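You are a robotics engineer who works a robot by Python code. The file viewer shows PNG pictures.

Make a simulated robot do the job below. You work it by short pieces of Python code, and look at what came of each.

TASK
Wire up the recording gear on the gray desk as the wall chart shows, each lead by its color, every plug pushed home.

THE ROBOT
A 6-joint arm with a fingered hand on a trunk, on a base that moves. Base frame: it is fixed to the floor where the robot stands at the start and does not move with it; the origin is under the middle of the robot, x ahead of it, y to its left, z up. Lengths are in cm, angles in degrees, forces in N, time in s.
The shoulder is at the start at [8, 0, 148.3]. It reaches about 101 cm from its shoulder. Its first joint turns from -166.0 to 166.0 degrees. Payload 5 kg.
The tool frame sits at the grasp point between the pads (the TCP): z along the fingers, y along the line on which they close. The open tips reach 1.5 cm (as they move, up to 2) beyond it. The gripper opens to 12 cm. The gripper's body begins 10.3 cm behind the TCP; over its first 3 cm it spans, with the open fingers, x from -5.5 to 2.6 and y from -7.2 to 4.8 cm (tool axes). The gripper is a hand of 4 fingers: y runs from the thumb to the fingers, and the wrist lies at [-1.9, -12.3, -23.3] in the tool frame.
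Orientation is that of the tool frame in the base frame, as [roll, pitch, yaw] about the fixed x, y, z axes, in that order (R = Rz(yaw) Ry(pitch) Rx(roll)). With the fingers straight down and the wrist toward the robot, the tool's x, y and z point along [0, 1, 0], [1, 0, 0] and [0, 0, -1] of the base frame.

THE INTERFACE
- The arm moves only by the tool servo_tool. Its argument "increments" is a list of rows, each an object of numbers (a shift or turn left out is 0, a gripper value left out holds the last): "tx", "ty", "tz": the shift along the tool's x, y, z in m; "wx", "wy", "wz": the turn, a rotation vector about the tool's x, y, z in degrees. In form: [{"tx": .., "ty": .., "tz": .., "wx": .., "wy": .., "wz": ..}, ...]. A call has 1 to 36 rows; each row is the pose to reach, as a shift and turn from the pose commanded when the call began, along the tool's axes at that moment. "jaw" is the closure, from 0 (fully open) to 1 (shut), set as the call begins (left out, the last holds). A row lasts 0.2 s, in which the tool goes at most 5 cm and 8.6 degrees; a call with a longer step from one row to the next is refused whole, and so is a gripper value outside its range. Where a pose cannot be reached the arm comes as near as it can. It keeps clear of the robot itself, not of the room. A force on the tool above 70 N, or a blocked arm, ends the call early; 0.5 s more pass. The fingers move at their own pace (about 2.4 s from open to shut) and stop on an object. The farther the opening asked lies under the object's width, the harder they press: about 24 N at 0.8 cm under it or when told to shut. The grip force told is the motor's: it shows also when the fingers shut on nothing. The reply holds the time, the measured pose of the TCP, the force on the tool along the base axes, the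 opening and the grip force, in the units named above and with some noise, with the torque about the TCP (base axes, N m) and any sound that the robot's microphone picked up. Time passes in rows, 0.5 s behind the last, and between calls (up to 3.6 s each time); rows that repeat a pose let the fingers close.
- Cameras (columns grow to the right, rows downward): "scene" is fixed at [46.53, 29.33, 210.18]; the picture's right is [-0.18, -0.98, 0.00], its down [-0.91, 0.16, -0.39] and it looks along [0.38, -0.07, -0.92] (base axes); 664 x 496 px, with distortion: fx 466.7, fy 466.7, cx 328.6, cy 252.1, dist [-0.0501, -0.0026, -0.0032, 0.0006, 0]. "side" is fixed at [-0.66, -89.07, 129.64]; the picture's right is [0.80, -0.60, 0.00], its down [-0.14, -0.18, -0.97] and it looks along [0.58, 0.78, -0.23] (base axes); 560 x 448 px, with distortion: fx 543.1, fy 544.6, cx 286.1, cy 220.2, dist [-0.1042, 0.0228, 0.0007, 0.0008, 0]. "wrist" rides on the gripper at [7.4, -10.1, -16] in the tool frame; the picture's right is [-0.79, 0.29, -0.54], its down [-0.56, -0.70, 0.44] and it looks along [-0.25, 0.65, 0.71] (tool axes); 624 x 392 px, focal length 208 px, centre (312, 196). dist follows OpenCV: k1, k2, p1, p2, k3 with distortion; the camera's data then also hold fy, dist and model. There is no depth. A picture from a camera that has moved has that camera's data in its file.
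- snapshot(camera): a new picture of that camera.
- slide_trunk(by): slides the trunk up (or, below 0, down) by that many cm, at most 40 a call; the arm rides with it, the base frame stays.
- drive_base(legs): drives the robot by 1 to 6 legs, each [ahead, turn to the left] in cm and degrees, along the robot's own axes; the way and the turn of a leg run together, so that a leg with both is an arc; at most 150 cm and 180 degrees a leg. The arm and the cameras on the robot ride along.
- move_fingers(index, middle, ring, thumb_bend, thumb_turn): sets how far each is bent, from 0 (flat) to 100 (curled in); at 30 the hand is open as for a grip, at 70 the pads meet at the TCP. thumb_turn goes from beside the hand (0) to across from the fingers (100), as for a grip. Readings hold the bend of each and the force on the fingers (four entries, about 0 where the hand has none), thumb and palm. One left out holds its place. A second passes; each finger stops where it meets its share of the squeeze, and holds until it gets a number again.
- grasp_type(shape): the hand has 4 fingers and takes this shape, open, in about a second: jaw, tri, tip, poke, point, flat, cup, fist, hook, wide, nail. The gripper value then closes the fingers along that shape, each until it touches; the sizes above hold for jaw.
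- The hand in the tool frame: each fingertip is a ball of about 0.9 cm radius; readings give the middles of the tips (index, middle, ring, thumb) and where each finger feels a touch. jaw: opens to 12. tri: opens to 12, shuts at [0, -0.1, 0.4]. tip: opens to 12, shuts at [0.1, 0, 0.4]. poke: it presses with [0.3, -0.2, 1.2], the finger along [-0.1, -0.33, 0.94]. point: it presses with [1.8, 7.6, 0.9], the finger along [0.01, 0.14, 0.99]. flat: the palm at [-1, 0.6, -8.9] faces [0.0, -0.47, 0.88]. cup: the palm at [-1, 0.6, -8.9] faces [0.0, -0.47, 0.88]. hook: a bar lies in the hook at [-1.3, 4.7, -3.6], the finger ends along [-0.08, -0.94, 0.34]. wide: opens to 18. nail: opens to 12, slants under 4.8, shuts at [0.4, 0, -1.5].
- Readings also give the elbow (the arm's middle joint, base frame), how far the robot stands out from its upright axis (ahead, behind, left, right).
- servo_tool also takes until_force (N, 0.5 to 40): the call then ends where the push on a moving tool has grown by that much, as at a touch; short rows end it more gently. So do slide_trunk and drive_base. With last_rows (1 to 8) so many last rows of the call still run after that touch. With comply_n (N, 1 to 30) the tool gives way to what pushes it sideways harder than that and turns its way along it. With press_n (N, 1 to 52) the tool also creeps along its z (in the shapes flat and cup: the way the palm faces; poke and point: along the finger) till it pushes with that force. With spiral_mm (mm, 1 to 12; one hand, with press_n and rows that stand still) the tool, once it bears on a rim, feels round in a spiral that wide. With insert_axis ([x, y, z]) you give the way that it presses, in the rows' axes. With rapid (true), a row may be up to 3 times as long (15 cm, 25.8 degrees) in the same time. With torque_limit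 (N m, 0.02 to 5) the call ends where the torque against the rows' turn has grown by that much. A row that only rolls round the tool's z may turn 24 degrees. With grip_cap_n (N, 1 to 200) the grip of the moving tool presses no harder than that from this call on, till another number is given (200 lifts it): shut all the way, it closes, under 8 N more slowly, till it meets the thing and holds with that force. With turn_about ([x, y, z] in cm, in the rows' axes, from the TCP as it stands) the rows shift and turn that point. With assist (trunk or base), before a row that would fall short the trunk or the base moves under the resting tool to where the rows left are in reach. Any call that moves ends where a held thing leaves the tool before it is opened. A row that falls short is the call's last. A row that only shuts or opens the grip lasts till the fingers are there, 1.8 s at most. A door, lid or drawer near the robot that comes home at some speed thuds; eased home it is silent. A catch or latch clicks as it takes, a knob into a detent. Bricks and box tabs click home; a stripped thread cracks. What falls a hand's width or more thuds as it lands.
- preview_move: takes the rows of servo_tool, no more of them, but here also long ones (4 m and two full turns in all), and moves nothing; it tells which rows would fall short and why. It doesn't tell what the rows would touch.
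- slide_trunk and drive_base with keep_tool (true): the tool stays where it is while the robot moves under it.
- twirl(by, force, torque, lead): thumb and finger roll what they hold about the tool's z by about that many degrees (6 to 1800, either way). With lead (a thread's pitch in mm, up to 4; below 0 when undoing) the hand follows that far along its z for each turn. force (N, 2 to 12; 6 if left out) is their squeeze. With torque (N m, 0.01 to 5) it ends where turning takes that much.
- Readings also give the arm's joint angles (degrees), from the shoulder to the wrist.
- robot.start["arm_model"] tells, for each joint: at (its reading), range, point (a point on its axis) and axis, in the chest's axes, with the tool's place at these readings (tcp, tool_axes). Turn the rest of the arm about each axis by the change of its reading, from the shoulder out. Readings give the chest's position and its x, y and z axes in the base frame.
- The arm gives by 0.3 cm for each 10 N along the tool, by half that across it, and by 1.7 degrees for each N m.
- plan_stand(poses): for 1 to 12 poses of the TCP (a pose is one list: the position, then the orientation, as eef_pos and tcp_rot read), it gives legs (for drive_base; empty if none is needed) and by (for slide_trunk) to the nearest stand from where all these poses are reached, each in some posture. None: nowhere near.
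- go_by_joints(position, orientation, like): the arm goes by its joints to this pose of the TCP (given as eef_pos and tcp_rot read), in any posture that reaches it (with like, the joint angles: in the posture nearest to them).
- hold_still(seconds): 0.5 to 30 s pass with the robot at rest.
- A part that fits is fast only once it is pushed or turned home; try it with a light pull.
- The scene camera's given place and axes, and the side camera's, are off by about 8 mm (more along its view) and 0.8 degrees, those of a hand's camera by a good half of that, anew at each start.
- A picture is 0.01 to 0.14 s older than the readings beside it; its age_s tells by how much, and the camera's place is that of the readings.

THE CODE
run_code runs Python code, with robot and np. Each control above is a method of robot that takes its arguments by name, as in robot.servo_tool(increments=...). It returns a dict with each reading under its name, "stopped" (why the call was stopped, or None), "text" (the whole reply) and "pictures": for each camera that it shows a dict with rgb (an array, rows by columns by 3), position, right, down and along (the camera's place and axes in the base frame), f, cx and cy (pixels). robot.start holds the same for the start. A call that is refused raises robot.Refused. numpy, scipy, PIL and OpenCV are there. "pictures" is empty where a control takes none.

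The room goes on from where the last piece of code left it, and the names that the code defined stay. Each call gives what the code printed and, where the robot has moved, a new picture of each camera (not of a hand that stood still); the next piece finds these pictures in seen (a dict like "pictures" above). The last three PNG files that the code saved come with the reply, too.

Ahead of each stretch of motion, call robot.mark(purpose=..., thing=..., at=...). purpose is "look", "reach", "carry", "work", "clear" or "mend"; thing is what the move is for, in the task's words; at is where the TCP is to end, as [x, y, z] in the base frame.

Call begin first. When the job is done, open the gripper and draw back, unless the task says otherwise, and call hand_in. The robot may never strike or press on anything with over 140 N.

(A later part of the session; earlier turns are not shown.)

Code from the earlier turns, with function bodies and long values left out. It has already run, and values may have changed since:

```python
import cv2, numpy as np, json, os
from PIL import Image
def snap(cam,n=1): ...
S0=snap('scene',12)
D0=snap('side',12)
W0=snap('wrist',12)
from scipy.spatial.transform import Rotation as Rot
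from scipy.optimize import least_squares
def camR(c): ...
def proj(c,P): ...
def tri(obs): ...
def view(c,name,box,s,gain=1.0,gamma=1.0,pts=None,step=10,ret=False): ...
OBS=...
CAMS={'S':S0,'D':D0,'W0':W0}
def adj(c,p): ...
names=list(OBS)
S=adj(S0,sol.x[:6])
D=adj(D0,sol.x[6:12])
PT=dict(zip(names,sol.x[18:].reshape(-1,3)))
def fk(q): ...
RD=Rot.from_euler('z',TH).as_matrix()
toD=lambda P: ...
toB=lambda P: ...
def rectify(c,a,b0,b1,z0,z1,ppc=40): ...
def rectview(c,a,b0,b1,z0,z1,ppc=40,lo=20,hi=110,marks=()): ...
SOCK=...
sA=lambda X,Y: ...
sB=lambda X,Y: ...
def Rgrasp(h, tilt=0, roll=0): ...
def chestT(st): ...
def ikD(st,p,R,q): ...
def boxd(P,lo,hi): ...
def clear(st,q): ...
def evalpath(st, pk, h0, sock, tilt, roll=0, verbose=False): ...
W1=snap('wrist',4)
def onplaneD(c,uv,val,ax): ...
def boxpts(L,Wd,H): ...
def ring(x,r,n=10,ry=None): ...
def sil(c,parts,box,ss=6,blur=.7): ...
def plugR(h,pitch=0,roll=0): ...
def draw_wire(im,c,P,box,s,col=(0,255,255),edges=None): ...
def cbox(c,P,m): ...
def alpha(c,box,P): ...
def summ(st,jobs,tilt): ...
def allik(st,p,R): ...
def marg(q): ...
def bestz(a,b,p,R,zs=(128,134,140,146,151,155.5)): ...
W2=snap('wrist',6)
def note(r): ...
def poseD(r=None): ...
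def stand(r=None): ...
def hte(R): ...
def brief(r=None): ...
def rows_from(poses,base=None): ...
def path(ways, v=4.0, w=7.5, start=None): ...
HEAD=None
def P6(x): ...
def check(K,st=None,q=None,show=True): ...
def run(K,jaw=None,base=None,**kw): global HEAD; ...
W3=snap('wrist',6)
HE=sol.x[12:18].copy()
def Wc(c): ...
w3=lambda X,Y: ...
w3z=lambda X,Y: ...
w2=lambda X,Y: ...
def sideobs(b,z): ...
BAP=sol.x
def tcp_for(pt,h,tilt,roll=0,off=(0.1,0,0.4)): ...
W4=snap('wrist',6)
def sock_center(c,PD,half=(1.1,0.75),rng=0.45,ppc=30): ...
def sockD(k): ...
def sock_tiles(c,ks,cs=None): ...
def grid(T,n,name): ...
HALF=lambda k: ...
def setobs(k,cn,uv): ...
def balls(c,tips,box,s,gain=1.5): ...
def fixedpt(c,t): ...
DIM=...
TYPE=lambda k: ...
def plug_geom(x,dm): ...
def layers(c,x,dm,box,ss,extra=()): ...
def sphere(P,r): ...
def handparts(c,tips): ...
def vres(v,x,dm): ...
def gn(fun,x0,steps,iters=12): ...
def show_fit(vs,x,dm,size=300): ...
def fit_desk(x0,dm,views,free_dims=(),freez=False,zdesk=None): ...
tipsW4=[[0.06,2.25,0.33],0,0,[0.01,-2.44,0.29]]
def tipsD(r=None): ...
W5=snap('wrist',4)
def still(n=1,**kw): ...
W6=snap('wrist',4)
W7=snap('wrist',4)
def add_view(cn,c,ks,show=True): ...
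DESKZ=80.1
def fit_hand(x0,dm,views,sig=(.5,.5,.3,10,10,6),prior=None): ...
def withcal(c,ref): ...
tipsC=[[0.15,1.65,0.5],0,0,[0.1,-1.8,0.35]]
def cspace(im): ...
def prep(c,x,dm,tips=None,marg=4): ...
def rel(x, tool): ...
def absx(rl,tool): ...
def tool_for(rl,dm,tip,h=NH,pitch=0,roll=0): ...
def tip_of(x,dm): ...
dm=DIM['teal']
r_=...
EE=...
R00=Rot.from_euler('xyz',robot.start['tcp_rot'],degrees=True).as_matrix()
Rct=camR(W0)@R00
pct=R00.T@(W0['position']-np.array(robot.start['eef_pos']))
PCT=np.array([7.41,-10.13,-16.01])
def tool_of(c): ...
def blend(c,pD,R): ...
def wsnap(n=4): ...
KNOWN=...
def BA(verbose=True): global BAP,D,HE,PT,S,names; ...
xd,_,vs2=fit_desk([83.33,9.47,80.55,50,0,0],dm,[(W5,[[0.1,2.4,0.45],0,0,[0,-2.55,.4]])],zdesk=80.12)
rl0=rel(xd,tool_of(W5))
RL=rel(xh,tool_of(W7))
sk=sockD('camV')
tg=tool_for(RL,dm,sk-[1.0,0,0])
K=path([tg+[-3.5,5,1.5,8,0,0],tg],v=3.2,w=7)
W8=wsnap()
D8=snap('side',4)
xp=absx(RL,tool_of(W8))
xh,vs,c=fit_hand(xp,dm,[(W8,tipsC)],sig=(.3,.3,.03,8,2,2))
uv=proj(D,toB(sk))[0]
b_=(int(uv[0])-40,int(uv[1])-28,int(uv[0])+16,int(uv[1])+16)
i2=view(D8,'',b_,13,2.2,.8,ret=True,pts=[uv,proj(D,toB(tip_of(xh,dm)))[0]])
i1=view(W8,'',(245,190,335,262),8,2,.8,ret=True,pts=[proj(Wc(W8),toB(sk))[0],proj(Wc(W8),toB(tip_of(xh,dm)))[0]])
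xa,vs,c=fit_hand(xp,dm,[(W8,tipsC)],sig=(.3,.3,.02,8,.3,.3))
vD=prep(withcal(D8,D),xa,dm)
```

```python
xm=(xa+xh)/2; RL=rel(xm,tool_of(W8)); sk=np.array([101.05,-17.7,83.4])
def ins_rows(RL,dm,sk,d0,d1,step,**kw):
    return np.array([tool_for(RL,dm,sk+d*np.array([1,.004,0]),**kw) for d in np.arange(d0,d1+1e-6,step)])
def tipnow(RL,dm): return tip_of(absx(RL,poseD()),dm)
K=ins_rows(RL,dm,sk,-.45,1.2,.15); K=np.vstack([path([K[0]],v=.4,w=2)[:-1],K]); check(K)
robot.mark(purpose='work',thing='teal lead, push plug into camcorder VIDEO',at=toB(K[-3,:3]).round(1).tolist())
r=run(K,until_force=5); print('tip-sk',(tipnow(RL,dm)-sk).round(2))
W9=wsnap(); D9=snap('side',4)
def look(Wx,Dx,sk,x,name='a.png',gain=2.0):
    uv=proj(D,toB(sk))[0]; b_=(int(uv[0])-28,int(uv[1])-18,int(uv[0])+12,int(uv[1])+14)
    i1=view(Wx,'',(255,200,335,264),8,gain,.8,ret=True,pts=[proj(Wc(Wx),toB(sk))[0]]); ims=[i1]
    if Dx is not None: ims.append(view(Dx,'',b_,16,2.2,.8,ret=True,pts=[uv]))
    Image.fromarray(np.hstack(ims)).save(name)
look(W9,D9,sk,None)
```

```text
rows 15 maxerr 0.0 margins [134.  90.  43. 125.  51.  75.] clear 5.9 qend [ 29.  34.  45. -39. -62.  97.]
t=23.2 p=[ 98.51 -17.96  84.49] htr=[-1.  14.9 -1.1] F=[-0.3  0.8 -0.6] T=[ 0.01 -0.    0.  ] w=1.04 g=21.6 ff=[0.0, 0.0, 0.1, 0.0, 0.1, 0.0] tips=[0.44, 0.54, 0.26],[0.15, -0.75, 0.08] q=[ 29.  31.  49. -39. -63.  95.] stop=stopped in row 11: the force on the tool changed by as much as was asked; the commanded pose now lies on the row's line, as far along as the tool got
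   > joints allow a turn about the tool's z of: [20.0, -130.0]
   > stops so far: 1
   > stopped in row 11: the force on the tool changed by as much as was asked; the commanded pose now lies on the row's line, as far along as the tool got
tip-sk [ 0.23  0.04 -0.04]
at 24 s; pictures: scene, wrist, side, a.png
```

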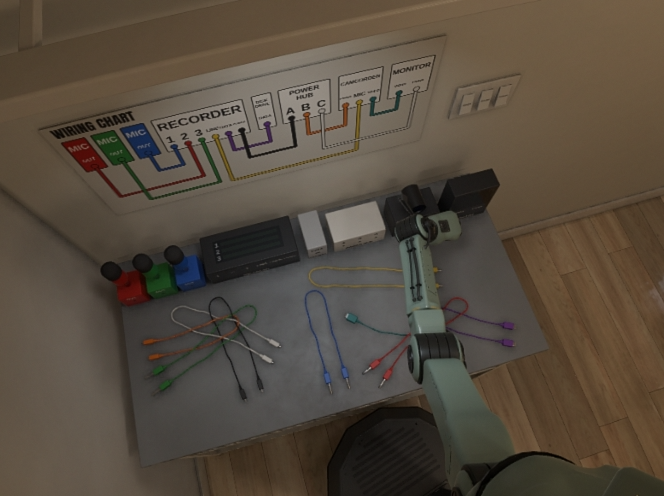

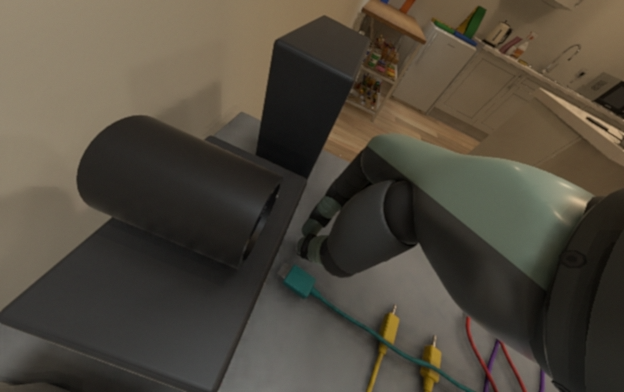

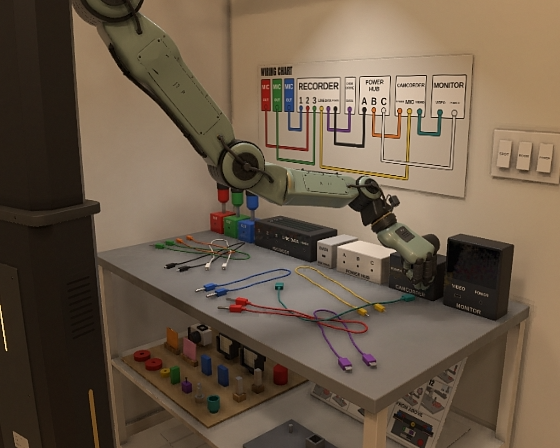

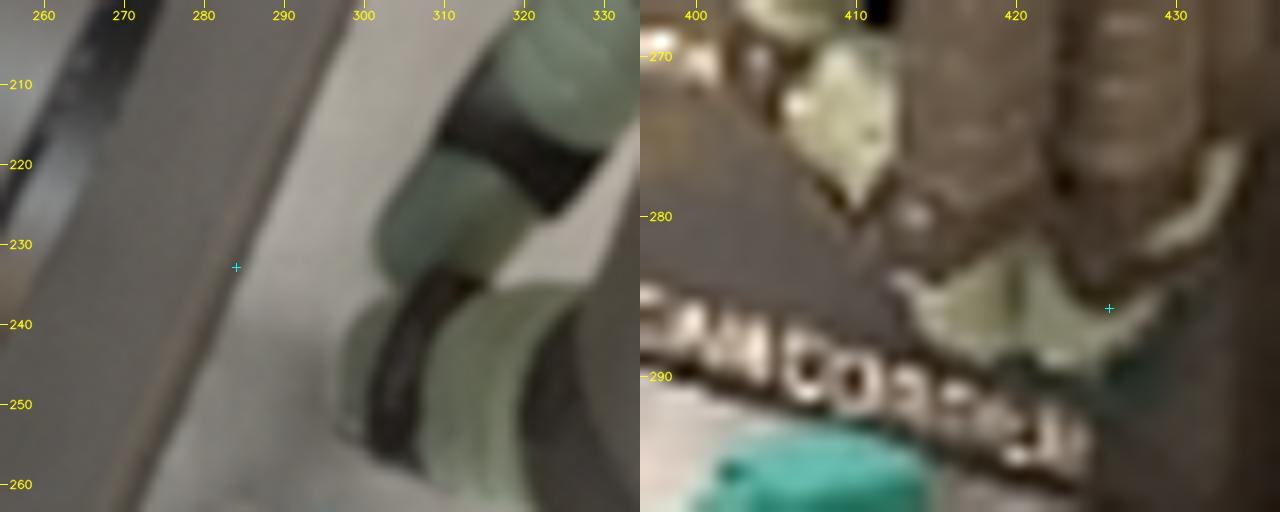

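```python
Wx=Wc(W9); g0=onplaneD(Wx,[(299,281)],80.9,2)[0]; g1=onplaneD(Wx,[(283,268.5)],80.7,2)[0]; h0=np.degrees(np.arctan2(*(g1-g0)[1::-1])); print(g0,h0)
xd,_,vs=fit_desk([g0[0],g0[1],80.58,h0,0,0],dm,[(W9,None),(withcal(D9,D),None)],zdesk=80.12); print(xd.round(2))
grid(show_fit(vs,xd,dm,370),2,'a.png')
pt,Rt=tool_of(W3)
for n,ud,uw in [('thumb tip',(290.8,253),(310,255.3)),('thumb IP',(281.3,253.6),(302,290)),('thumb MCP',(281,237.5),(346,287)),('index PIP',(324,242.5),(347,170)),('index tip',(309.5,253),(324,209))]:
    P,e=tri([(D,ud),(Wc(W3),uw)]); print(n,(Rt.T@(toD(P)-pt)).round(2),np.array(e).tolist())
view(W3,'b.png',(280,130,420,320),5,1.8,.7,pts=[proj(Wc(W3),fixedpt(W3,t))[0] for t in [(.4,4.7,-1.45),(.5,4.55,-2.3),(.5,4.3,-2.9)]])
```

```text
[ 97.72333959 -14.89552259  80.9       ] -17.282543463830216
[ 97.7  -14.98  80.58 -12.34   0.     0.  ]
thumb tip [ 0.33 -2.66 -1.61] [[-0.1, 0.1], [0.1, -0.4]]
thumb IP [ 0.04 -5.25 -1.59] [[-0.6, 0.2], [0.8, -2.3]]
thumb MCP [-0.28 -5.41 -6.26] [[-0.9, 0.4], [1.3, -4.5]]
index PIP [ 0.71  5.94 -4.28] [[-0.0, 0.0], [0.0, -0.0]]
index tip [ 0.44  2.29 -1.53] [[0.2, -0.2], [-0.3, 0.8]]
at 24 s; pictures: a.png, b.png
```

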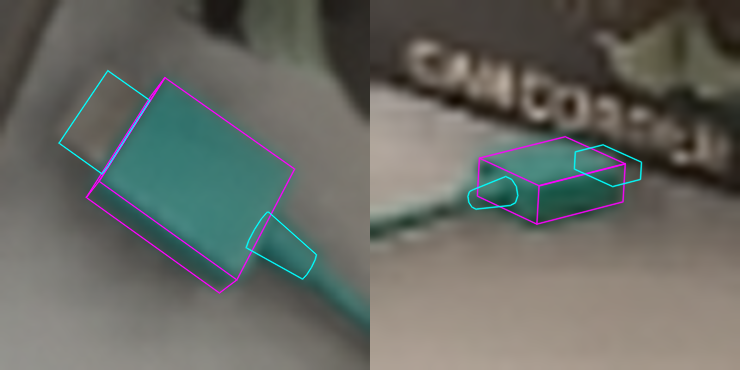

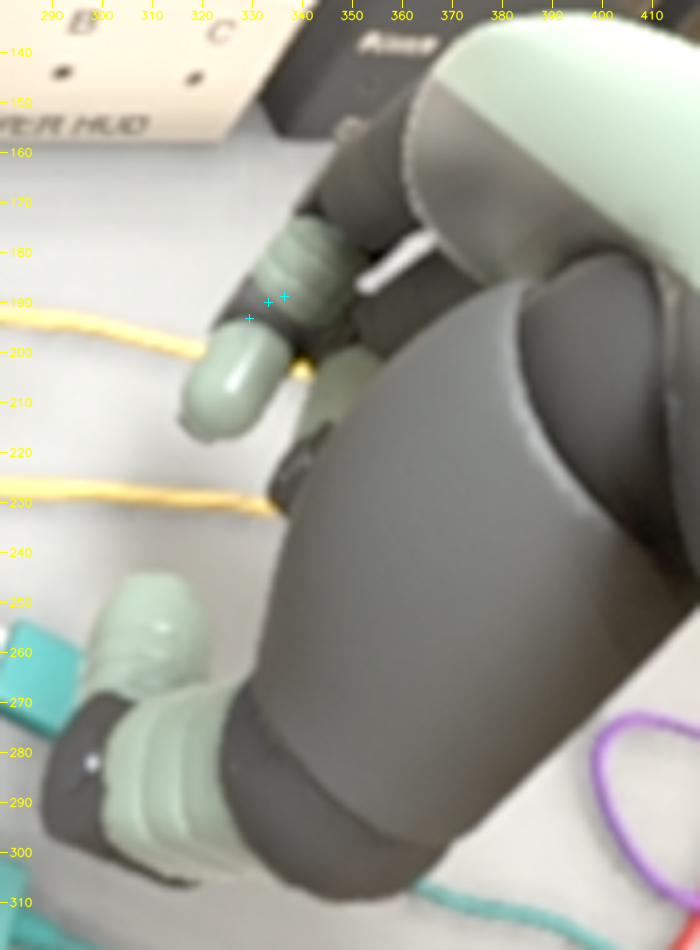

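```python
NOFF=(0.35,-0.08,-1.55)
h=xd[3]; g=xd[:2]-0.15*np.array([np.cos(np.radians(h)),np.sin(np.radians(h))])
robot.mark(purpose='mend',thing='teal lead, pick up the dropped plug',at=toB(tcp_for([*g,81.0],h,10,0,NOFF)).round(1).tolist())
r=note(robot.grasp_type(shape='nail'))
a0=tcp_for([*g,84.3],h,10,0,NOFF); a1=tcp_for([*g,82.4],h,10,0,NOFF)
K=path([[*a0,h,10,0],[*a1,h,10,0]],v=.55,w=1.8); check(K)
r=run(K,jaw=0.73)
W10=wsnap(); D10=snap('side',4); print(tipsD().round(2))
look(W10,D10,np.array([99,-15,81.5]),None)
```

```text
rows 13 maxerr 0.0 margins [135.  78.  13. 120.  44.  55.] clear 2.1 qend [ 25.  46.  15. -44. -62. 117.]
t=27.6 p=[ 97.56 -15.09  80.7 ] htr=[-12.6  10.3   0.1] F=[-0.2 -0.1  0.4] T=[-0.01  0.   -0.01] w=3.2 g=0.0 ff=[0.1, 0.0, 0.0, 0.1, 0.0, 0.0] tips=[0.44, 2.54, -1.48],[0.28, -2.67, -1.57] q=[ 25.  46.  17. -43. -62. 117.] stop=None
   > joints allow a turn about the tool's z of: [0.0, -140.0]
   > stops so far: 1
[[ 97.17 -17.61  82.23]
 [ 98.14 -12.49  82.3 ]]
at 28 s; pictures: scene, wrist, side, a.png
```

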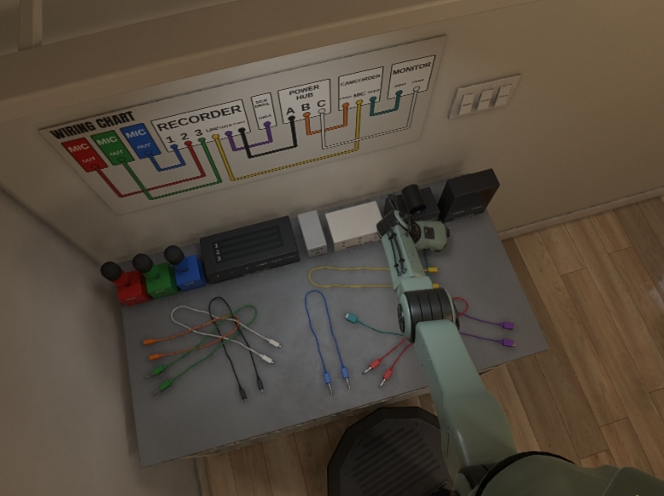

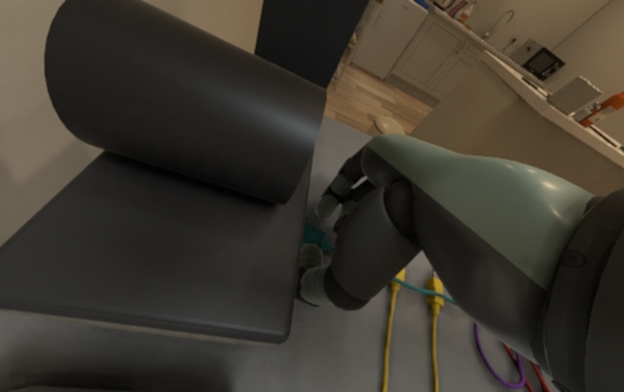

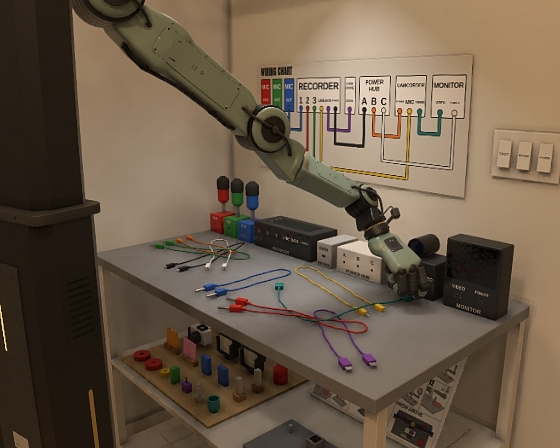

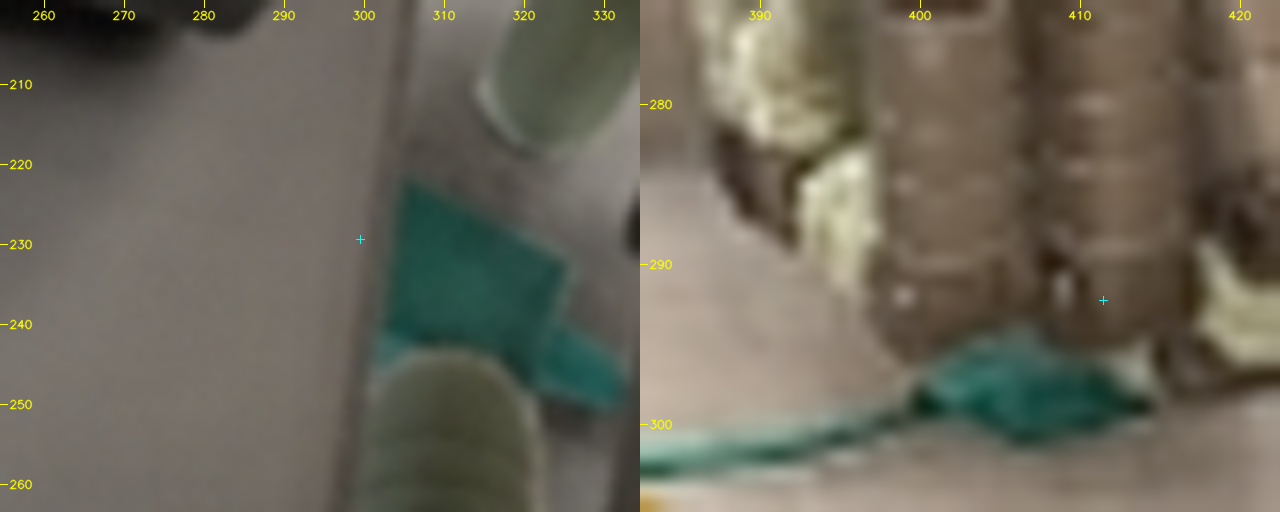

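```python
r=note(robot.slide_trunk(by=-8,keep_tool=True)); brief()
a1=tcp_for([*g,81.6],h,10,0,NOFF); a2=tcp_for([*g,80.5],h,10,0,NOFF)
K=np.array([[*(a1+(a2-a1)*f),h,10,0] for f in np.linspace(0,1,8)]); check(K)
r=run(K,until_force=3); print(tipsD().round(2))
```

```text
t=29.8 p=[ 97.55 -15.09  80.73] htr=[-12.6  10.3   0.1] F=[-0.5  0.1  0.3] T=[-0.03  0.03  0.02] w=3.2 g=0.1 ff=[0.1, 0.0, 0.0, 0.1, 0.0, 0.0] tips=[0.44, 2.54, -1.48],[0.28, -2.67, -1.57] q=[ 25.  35.  52. -38. -81. 101.] stop=None
   > stops so far: 1
rows 8 maxerr 0.0 margins [139.  89.  46. 126.  35.  69.] clear 0.2 qend [ 25.  35.  48. -38. -78. 103.]
t=31.9 p=[ 97.49 -14.9   79.42] htr=[-12.1   9.8   0.1] F=[-0.1  0.4  0.8] T=[-0.03 -0.01  0.  ] w=3.32 g=0.0 ff=[0.3, 0.0, 0.1, 0.0, 0.3, 0.0] tips=[0.28, 2.63, -1.48],[0.3, -2.63, -1.81] q=[ 25.  35.  48. -38. -79. 102.] stop=stopped in row 8: the force on the tool changed by as much as was asked; the commanded pose now lies on the row's line, as far along as the tool got
   > touch: [[-0.3, 2.03, -0.62], -, -, [-0.17, -1.86, -0.61]]
   > joints allow a turn about the tool's z of: [20.0, -160.0]
   > stops so far: 1
   > stopped in row 8: the force on the tool changed by as much as was asked; the commanded pose now lies on the row's line, as far along as the tool got
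[[ 96.96 -17.48  80.92]
 [ 98.03 -12.33  81.26]]
at 32 s; pictures: scene, wrist, side
```

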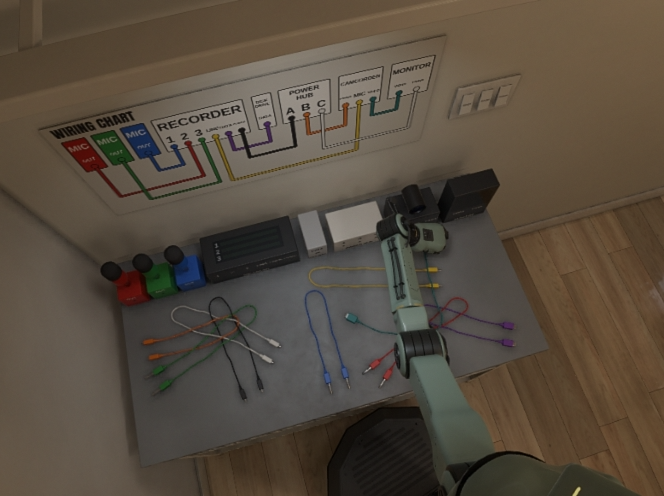

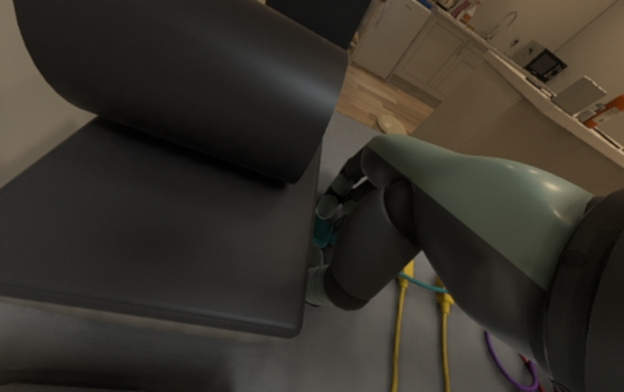

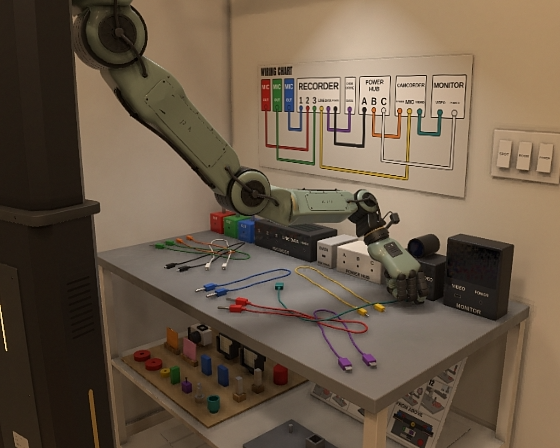

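```python
r=still(2,jaw=1.0,press_n=3)
GR=poseD()
p0,R0=poseD(); e=hte(R0)
K=path([[p0[0]-.2,p0[1],p0[2]+1.2,*e],[95.6,-17.6,p0[2]+3.0,0,10,0]],v=.9,w=4); check(K)
robot.mark(purpose='carry',thing='teal lead, first plug, to camcorder VIDEO',at=toB(K[-1,:3]).round(1).tolist())
r=run(K)
W11=wsnap(); D11=snap('side',4); look(W11,D11,sk,None)
```

```text
t=33.2 p=[ 97.37 -14.93  79.23] htr=[-12.1   9.8   0.1] F=[ 0.1 -0.6  0.9] T=[-0.02 -0.02 -0.01] w=1.67 g=15.3 ff=[18.5, 0.0, 0.1, 0.0, 16.7, 0.0] tips=[0.59, 1.5, -1.63],[0.32, -1.86, -1.82] q=[ 25.  35.  48. -38. -79. 102.] stop=None
   > mean force: [-0.12, -0.1, 2.37]
   > touch: [[0.55, 0.97, -1.5], -, -, [0.25, -1.22, -1.61]]
   > joints allow a turn about the tool's z of: [20.0, -160.0]
   > stops so far: 1
rows 7 maxerr 0.0 margins [134.  89.  48. 126.  33.  71.] clear 0.9 qend [ 30.  27.  67. -34. -77.  82.]
t=35.1 p=[ 95.57 -17.57  82.33] htr=[-0.3 10.1 -0.1] F=[-0.1 -0.4  0.3] T=[-0.02 -0.01  0.04] w=1.52 g=10.4 ff=[10.9, 0.1, 0.0, 0.2, 10.2, 0.0] tips=[0.46, 1.52, -1.5],[0.21, -1.93, -1.68] q=[ 30.  27.  67. -34. -78.  82.] stop=None
   > touch: [[0.57, 0.89, -1.49], -, -, [0.26, -1.21, -1.74]]
   > joints allow a turn about the tool's z of: [50.0, -160.0]
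   > stops so far: 1
at 35 s; pictures: scene, wrist, side, a.png
```

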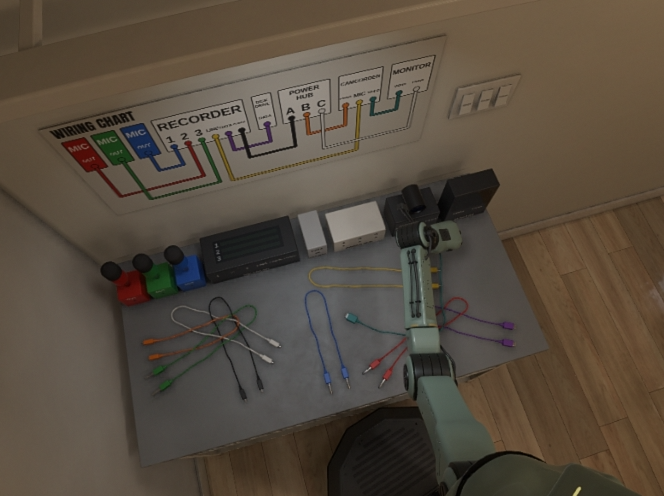

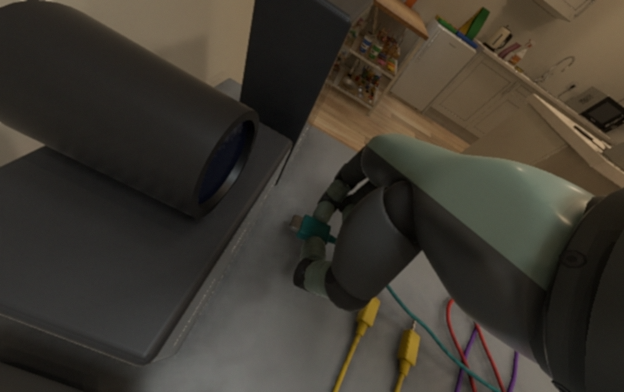

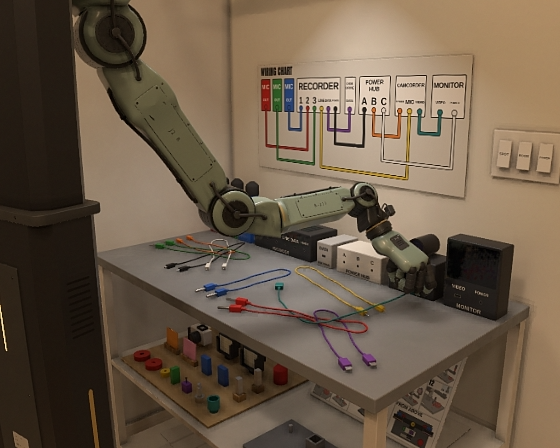

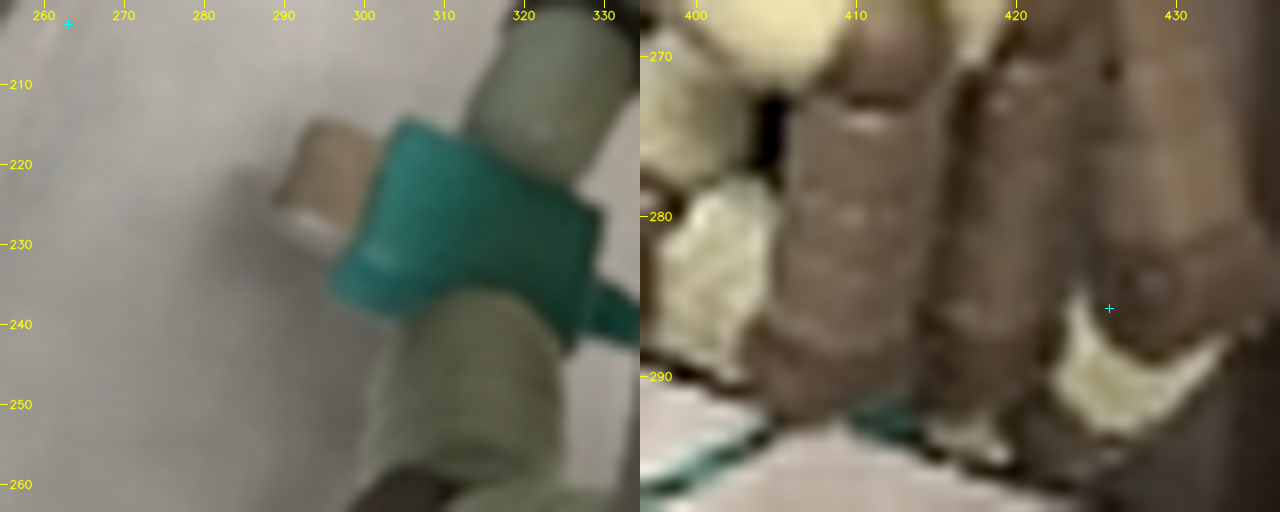

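```python
def handparts(c,tips):
    pt,Rt=tool_of(c); T=lambda v:toB(pt+Rt@np.array(v)); th=np.array(tips[3]); ix=np.array(tips[0])
    if th[2]<-.7: ip=th+[-.25,-2.55,0]; mcp=np.array([-.1,th[1]*.6-3.6,-6.2]); dip=ix+[.1,2.2,-.4]
    else: ip=th+[.15,-1.1,-1.9]; mcp=np.array([.3,th[1]*.6-2.9,-5.5]); dip=ix+[.15,.9,-1.6]
    occ=[np.vstack([sphere(T(th),1.08),sphere(T(ip),1.25)]),np.vstack([sphere(T(ip),1.25),sphere(T(mcp),1.55)]),np.vstack([sphere(T(mcp),1.55),sphere(T([.5,-4,-11]),2.0)])]
    return occ,[np.vstack([sphere(T(ix),.85),sphere(T(dip),.92)])]
ZD=80.05
tipsN=[[0.42,1.55,-1.55],0,0,[0.28,-1.85,-1.72]]
xd[2]=ZD+dm[2]/2
RL0=rel(xd,GR); xp=absx(RL0,tool_of(W11)); xh,vs,c=fit_hand(xp,dm,[(W11,tipsN)],sig=(.3,.3,.02,8,.5,.5)); print(xp.round(2),xh.round(2),c,'tip',tip_of(xh,dm).round(2))
xh2,vs2,c=fit_hand(xp,dm,[(W11,tipsN)],sig=(.3,.3,.3,8,8,8)); print(xh2.round(2),c,'tip',tip_of(xh2,dm).round(2))
vD=prep(withcal(D11,D),xh,dm)
grid(show_fit(vs+[vD],xh,dm,370)+show_fit(vs+[vD],xh2,dm,370),4,'a.png')
```

```text
[ 9.583e+01 -1.758e+01  8.359e+01 -3.300e-01  1.800e-01 -8.000e-02] [ 95.92 -17.41  83.58   1.04  -1.71   3.71] 1921.1416669532607 tip [ 98.07 -17.37  83.52]
[ 95.94 -17.33  83.73   0.44  -2.51   9.96] 1874.769795618793 tip [ 98.09 -17.31  83.64]
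at 35 s; pictures: a.png
```

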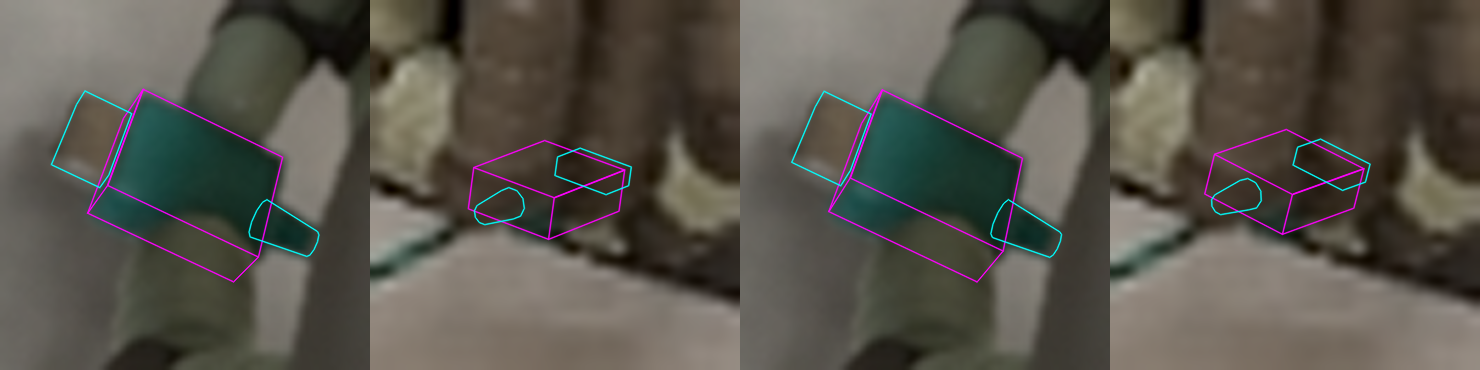

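```python
def fit_hand(x0,dm,views,sig=(.5,.5,.02,10,.3,.3),prior=None):
    x=np.array(x0,float); prior=x.copy() if prior is None else prior
    for rep in range(2):
        vs=[prep(c,x,dm,t) for c,t in views]
        fun=lambda p:np.concatenate([vres(v,p,dm) for v in vs]+[np.repeat((p-prior)/np.array(sig),6)])
        x,c=gn(fun,x,np.array([.04,.04,.01,1.2,.3,.3]))
    return x,vs,c
xh,vs,c=fit_hand(xp,dm,[(W11,tipsN)]); print(xh.round(2),tip_of(xh,dm).round(2))
RL=rel(xh,tool_of(W11)); sk=np.array([101.05,-17.7,83.33])
K=ins_rows(RL,dm,sk,-.5,1.1,.13); K=np.vstack([path([K[0]],v=.8,w=2)[:-1],K]); check(K)
robot.mark(purpose='work',thing='teal lead, push plug into camcorder VIDEO',at=toB(K[-3,:3]).round(1).tolist())
r=run(K,until_force=3.5); print('tip-sk',(tipnow(RL,dm)-sk).round(2))
W12=wsnap(); D12=snap('side',4); look(W12,D12,sk,None)
```

```text
[ 9.592e+01 -1.740e+01  8.358e+01  2.080e+00  5.000e-02 -7.000e-02] [ 98.07 -17.32  83.58]
rows 17 maxerr 0.0 margins [134.  89.  51. 128.  38.  84.] clear 3.3 qend [ 29.  35.  53. -36. -74.  88.]
t=38.1 p=[ 98.49 -17.84  81.91] htr=[-1.9 10.1 -0.1] F=[-1.4 -0.4 -0.1] T=[ 0.03 -0.02  0.01] w=1.54 g=15.9 ff=[14.4, 0.1, 0.0, 0.0, 13.1, 0.0] tips=[0.46, 1.52, -1.5],[0.13, -1.95, -1.71] q=[ 29.  33.  56. -36. -75.  87.] stop=stopped in row 11: the force on the tool changed by as much as was asked; the commanded pose now lies on the row's line, as far along as the tool got
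   > touch: [[0.56, 0.9, -1.39], -, -, [0.24, -1.22, -1.72]]
   > joints allow a turn about the tool's z of: [30.0, -140.0]
   > stops so far: 1
   > stopped in row 11: the force on the tool changed by as much as was asked; the commanded pose now lies on the row's line, as far along as the tool got
tip-sk [ 0.01  0.05 -0.14]
at 38 s; pictures: scene, wrist, side, a.png
```

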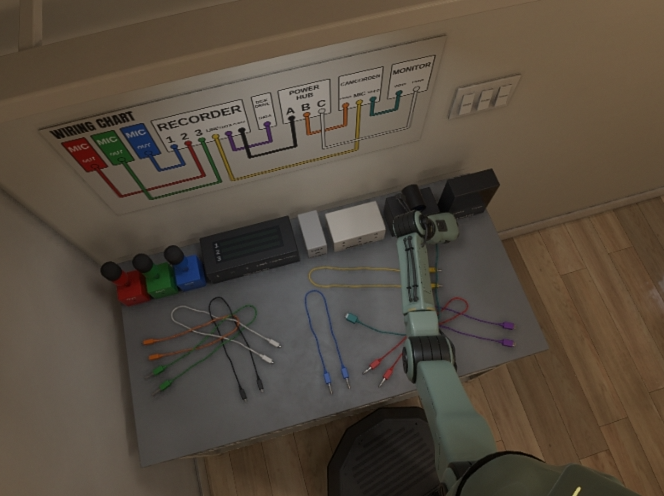

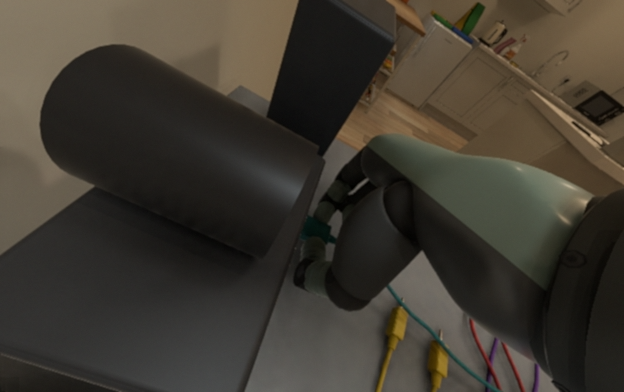

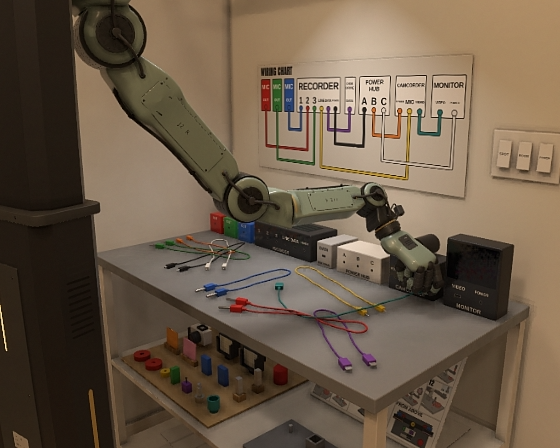

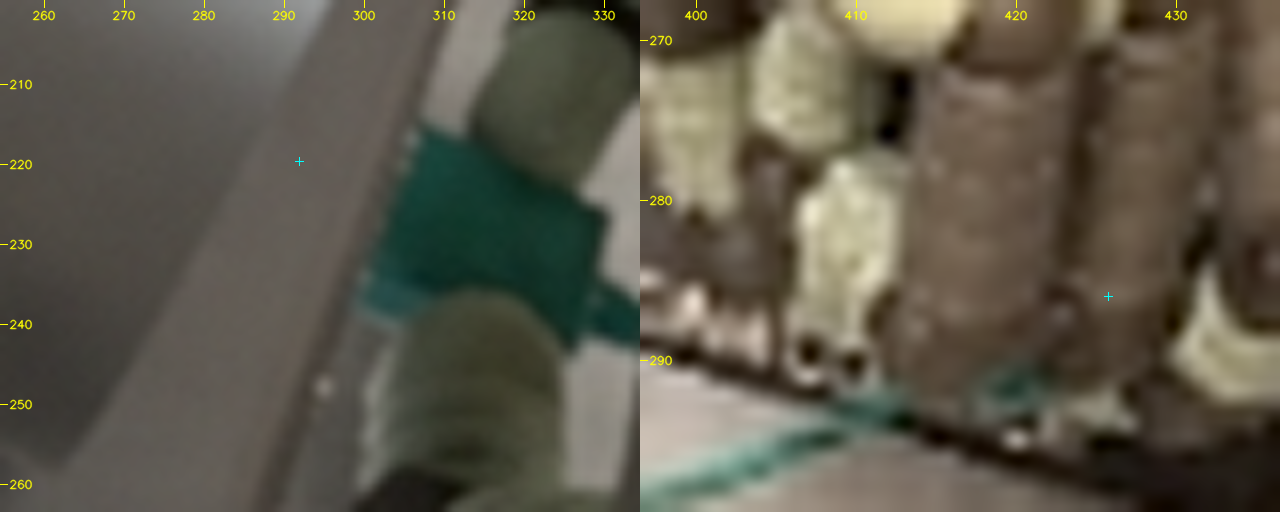

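```python
def axis_tool(): 
    return (poseD()[1].T@np.array([1,.004,0])).round(4).tolist()
r=still(3,press_n=12,spiral_mm=4,insert_axis=axis_tool()); print('tip-sk',(tipnow(RL,dm)-sk).round(2))
W13=wsnap(); D13=snap('side',4); look(W13,D13,sk,None)
```

```text
t=42.6 p=[ 99.63 -17.83  81.96] htr=[-2.  16.6  1. ] F=[-3.6 -0.9 -0.4] T=[ 0.01 -0.04 -0.02] w=1.47 g=23.8 ff=[24.1, 0.1, 0.0, 0.0, 20.3, 0.1] tips=[0.46, 1.52, -1.5],[0.13, -1.95, -1.71] q=[ 30.  31.  60. -34. -70.  90.] stop=stopped in row 3: it sank and bears again, or is held from two sides; the commanded pose is now the measured one
   > mean force: [-6.54, -0.9, 0.12]
   > touch: [[0.47, 0.92, -1.36], -, -, [0.31, -1.25, -1.73]]
   > joints allow a turn about the tool's z of: [40.0, -140.0]
   > the tool went since the first touch: [1.04, 0.18, -0.01]
   > heard: snap
   > stops so far: 1
   > stopped in row 3: it sank and bears again, or is held from two sides; the commanded pose is now the measured one
tip-sk [0.99 0.04 0.2 ]
at 43 s; pictures: scene, wrist, side, a.png
```

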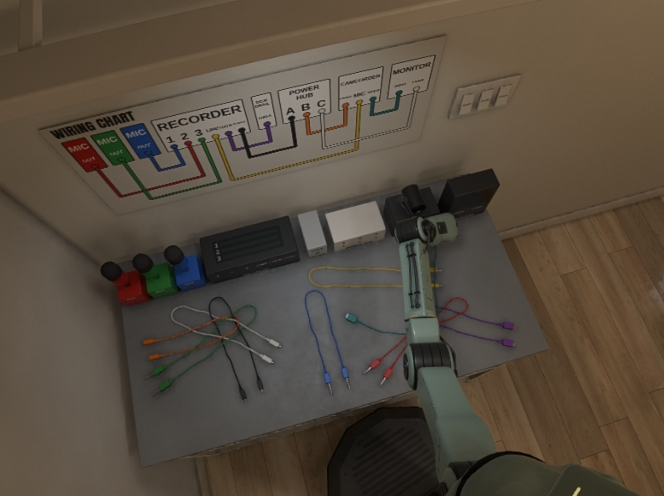

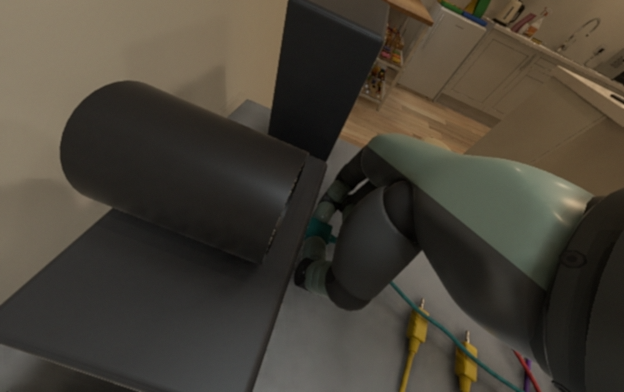

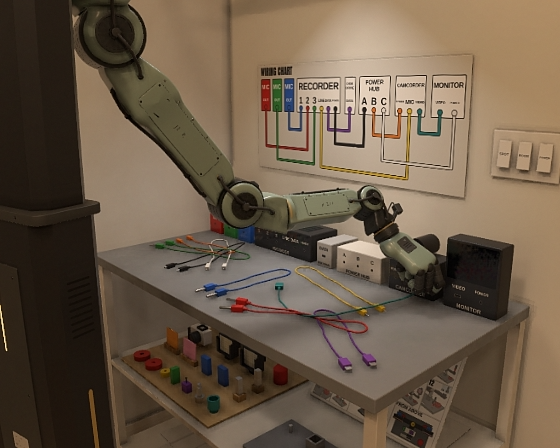

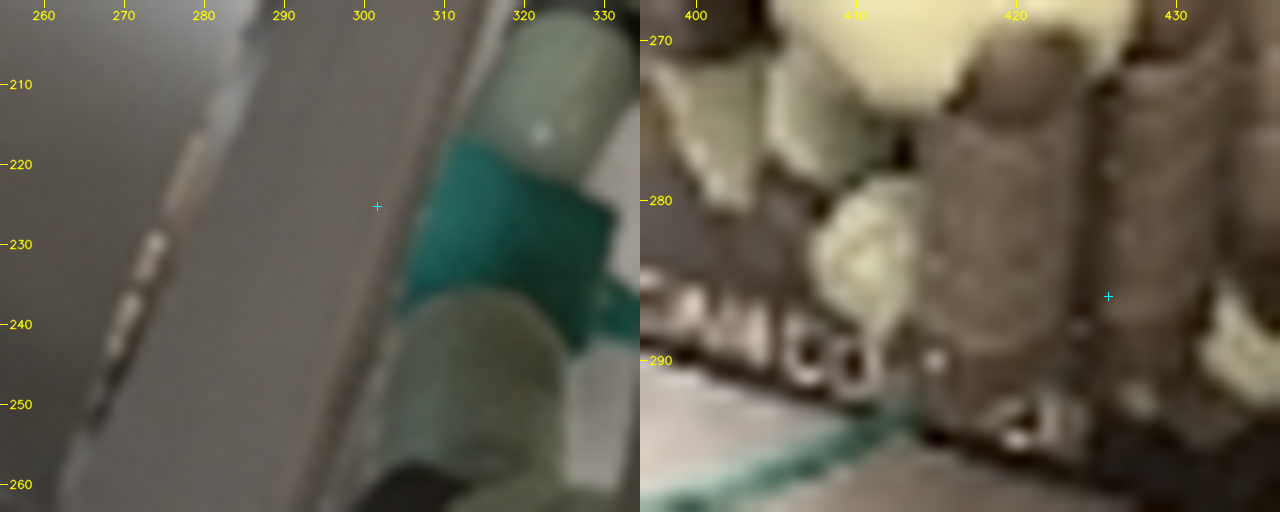

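```python
def cur6():
    p,R=poseD(); e=hte(R)
    if HEAD is not None: e[0]+=360*np.round((HEAD-e[0])/360)
    return np.r_[p,e]
c6=cur6()
K=np.array([c6+[-d,0,0,0,0,0] for d in (.06,.12,.18,.18,.18)])
robot.mark(purpose='work',thing='teal lead, light pull on the plug in camcorder VIDEO',at=toB(K[-1,:3]).round(1).tolist())
r=run(K)
```

```text
t=43.7 p=[ 99.61 -17.86  81.95] htr=[-1.9 16.6  1. ] F=[-3.5  2.1 -0.4] T=[-0.06 -0.02  0.02] w=1.47 g=23.5 ff=[24.2, 0.1, 0.0, 0.1, 22.3, 0.0] tips=[0.46, 1.52, -1.5],[0.13, -1.95, -1.71] q=[ 30.  31.  60. -34. -70.  90.] stop=None
   > mean force: [-2.79, 1.52, 0.56]
   > touch: [[0.51, 0.9, -1.4], -, -, [0.35, -1.08, -1.7]]
   > joints allow a turn about the tool's z of: [40.0, -140.0]
   > stops so far: 1
at 44 s; pictures: scene, wrist, side
```

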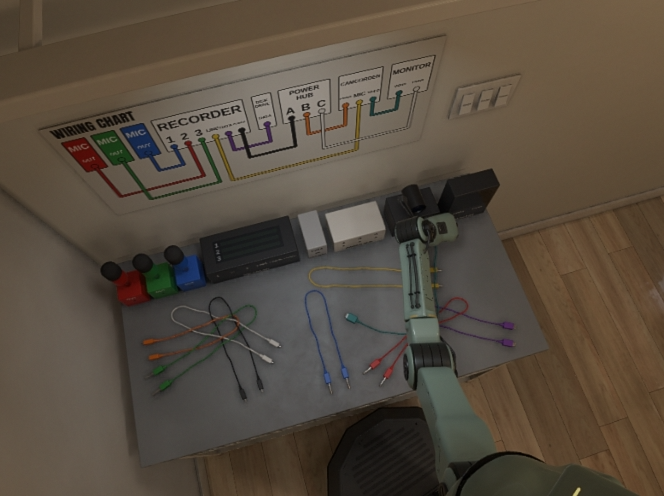

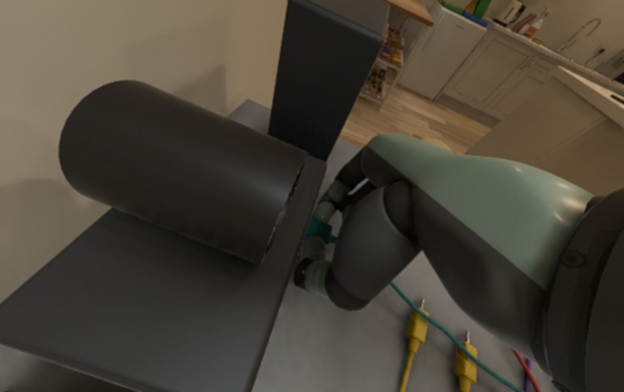

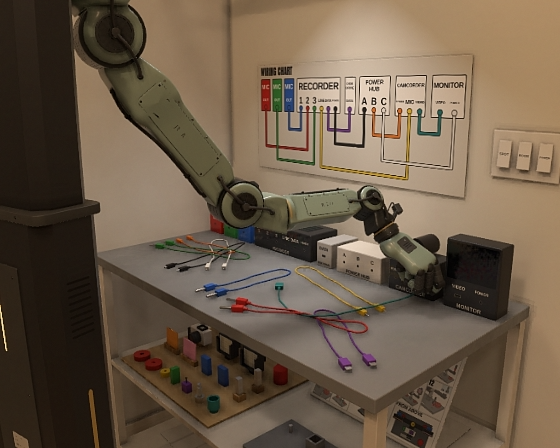

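```python
c6=cur6()
K=np.array([c6+[-d,0,0,0,0,0] for d in np.arange(.08,.7,.08)])
r=run(K,until_force=3)
r=still(3)
```

```text
t=45.2 p=[ 99.36 -17.71  81.94] htr=[-2.  16.6  1. ] F=[1.5 0.5 0.3] T=[-0.02  0.06  0.02] w=1.46 g=14.1 ff=[13.9, 0.0, 0.0, 0.0, 12.9, 0.0] tips=[0.46, 1.52, -1.5],[0.3, -1.89, -1.74] q=[ 30.  30.  60. -34. -70.  90.] stop=stopped in row 5: the force on the tool changed by as much as was asked; the commanded pose now lies on the row's line, as far along as the tool got
   > touch: [[0.51, 0.9, -1.45], -, -, [0.35, -1.25, -1.67]]
   > joints allow a turn about the tool's z of: [40.0, -140.0]
   > stops so far: 1
   > stopped in row 5: the force on the tool changed by as much as was asked; the commanded pose now lies on the row's line, as far along as the tool got
t=46.3 p=[ 99.48 -17.63  81.85] htr=[-2.  16.6  1. ] F=[1.  0.1 2. ] T=[-0.02 -0.02  0.04] w=1.48 g=10.6 ff=[15.0, 0.1, 0.0, 0.0, 14.7, 0.0] tips=[0.46, 1.52, -1.5],[0.3, -1.89, -1.74] q=[ 30.  31.  60. -34. -70.  90.] stop=None
   > mean force: [0.51, 0.16, 2.06]
   > touch: [[0.49, 0.87, -1.5], -, -, [0.46, -1.16, -1.7]]
   > joints allow a turn about the tool's z of: [40.0, -140.0]
   > stops so far: 1
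at 46 s; pictures: scene, wrist, side
```

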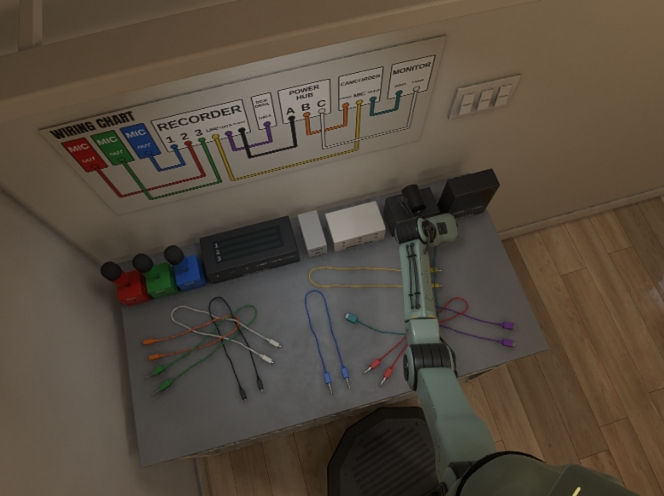

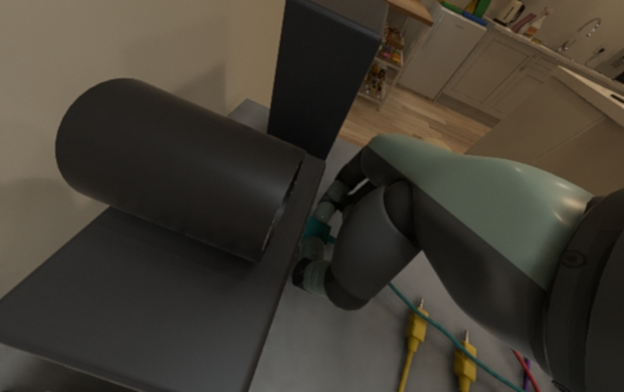

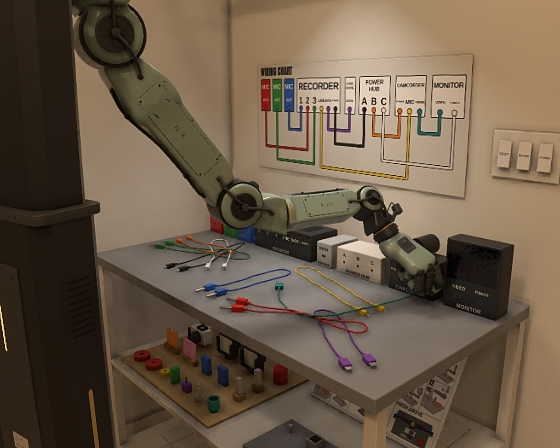

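```python
def scene_fit(k,x0,dm,cams=('S',),n=4):
    views=[]
    if 'S' in cams: views.append((withcal(snap('scene',n),S),None))
    if 'D' in cams: views.append((withcal(snap('side',n),D),None))
    x,_,vs=fit_desk(x0,dm,views,zdesk=ZD); return x,vs
x2,vs=scene_fit('teal2',[79.8,12.87,80.5,53,0,0],dm,'SD'); print(x2.round(2))
x2w,_,_=fit_desk([79.8,12.87,80.5,53,0,0],dm,[(W3,None),(W4,tipsW4),(W5,None),(W7,None)],zdesk=ZD); print(x2w.round(2))
def grasp6(x,z,tilt=10,back=.2,roll=0,h=None):
    h=x[3] if h is None else h
    g=x[:2]-back*np.array([np.cos(np.radians(h)),np.sin(np.radians(h))])
    return np.r_[tcp_for([*g,z],h,tilt,roll,NOFF),h,tilt,roll]
def leave(c6,back=2.2,up=2.5):
    return [c6+[-.8,0,.25,0,0,0],c6+[-back,0,up,0,0,0]]
c6=cur6(); G=grasp6(x2w,82.2)
K=path(leave(c6)+[G+[2,-4,3.2,-6,0,0],G],v=3.5,w=7); K=np.vstack([[c6]*3,K]); check(K)
```

```text
[79.69 12.9  80.51 45.44  0.    0.  ]
[79.76 12.89 80.51 52.44  0.    0.  ]
rows 16 maxerr 0.0 margins [134.  58.  34. 130.  36.  82.] clear 3.6 qend [  3.  -8. 111. -23. -72.  55.]
at 46 s; pictures: none, as the robot has not moved
```

```python
Sn=snap('scene',6)
def cmp_scene(Sn,ks,name='a.png',ref=None,m=14):
    ref=ref or S0; T=[];U=[]
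    for k in ks:
        box=cbox(S,PT[k] if isinstance(k,str) else toB(k),m); T.append(view(ref,'',box,280/(2*m),1.6,.8,ret=True,step=0)); U.append(view(Sn,'',box,280/(2*m),1.6,.8,ret=True,step=0))
    grid(T+U,len(ks),name)
cmp_scene(Sn,['teal2','yel1','yel2','red1','pur1'])
```

```text
at 46 s; pictures: a.png
```

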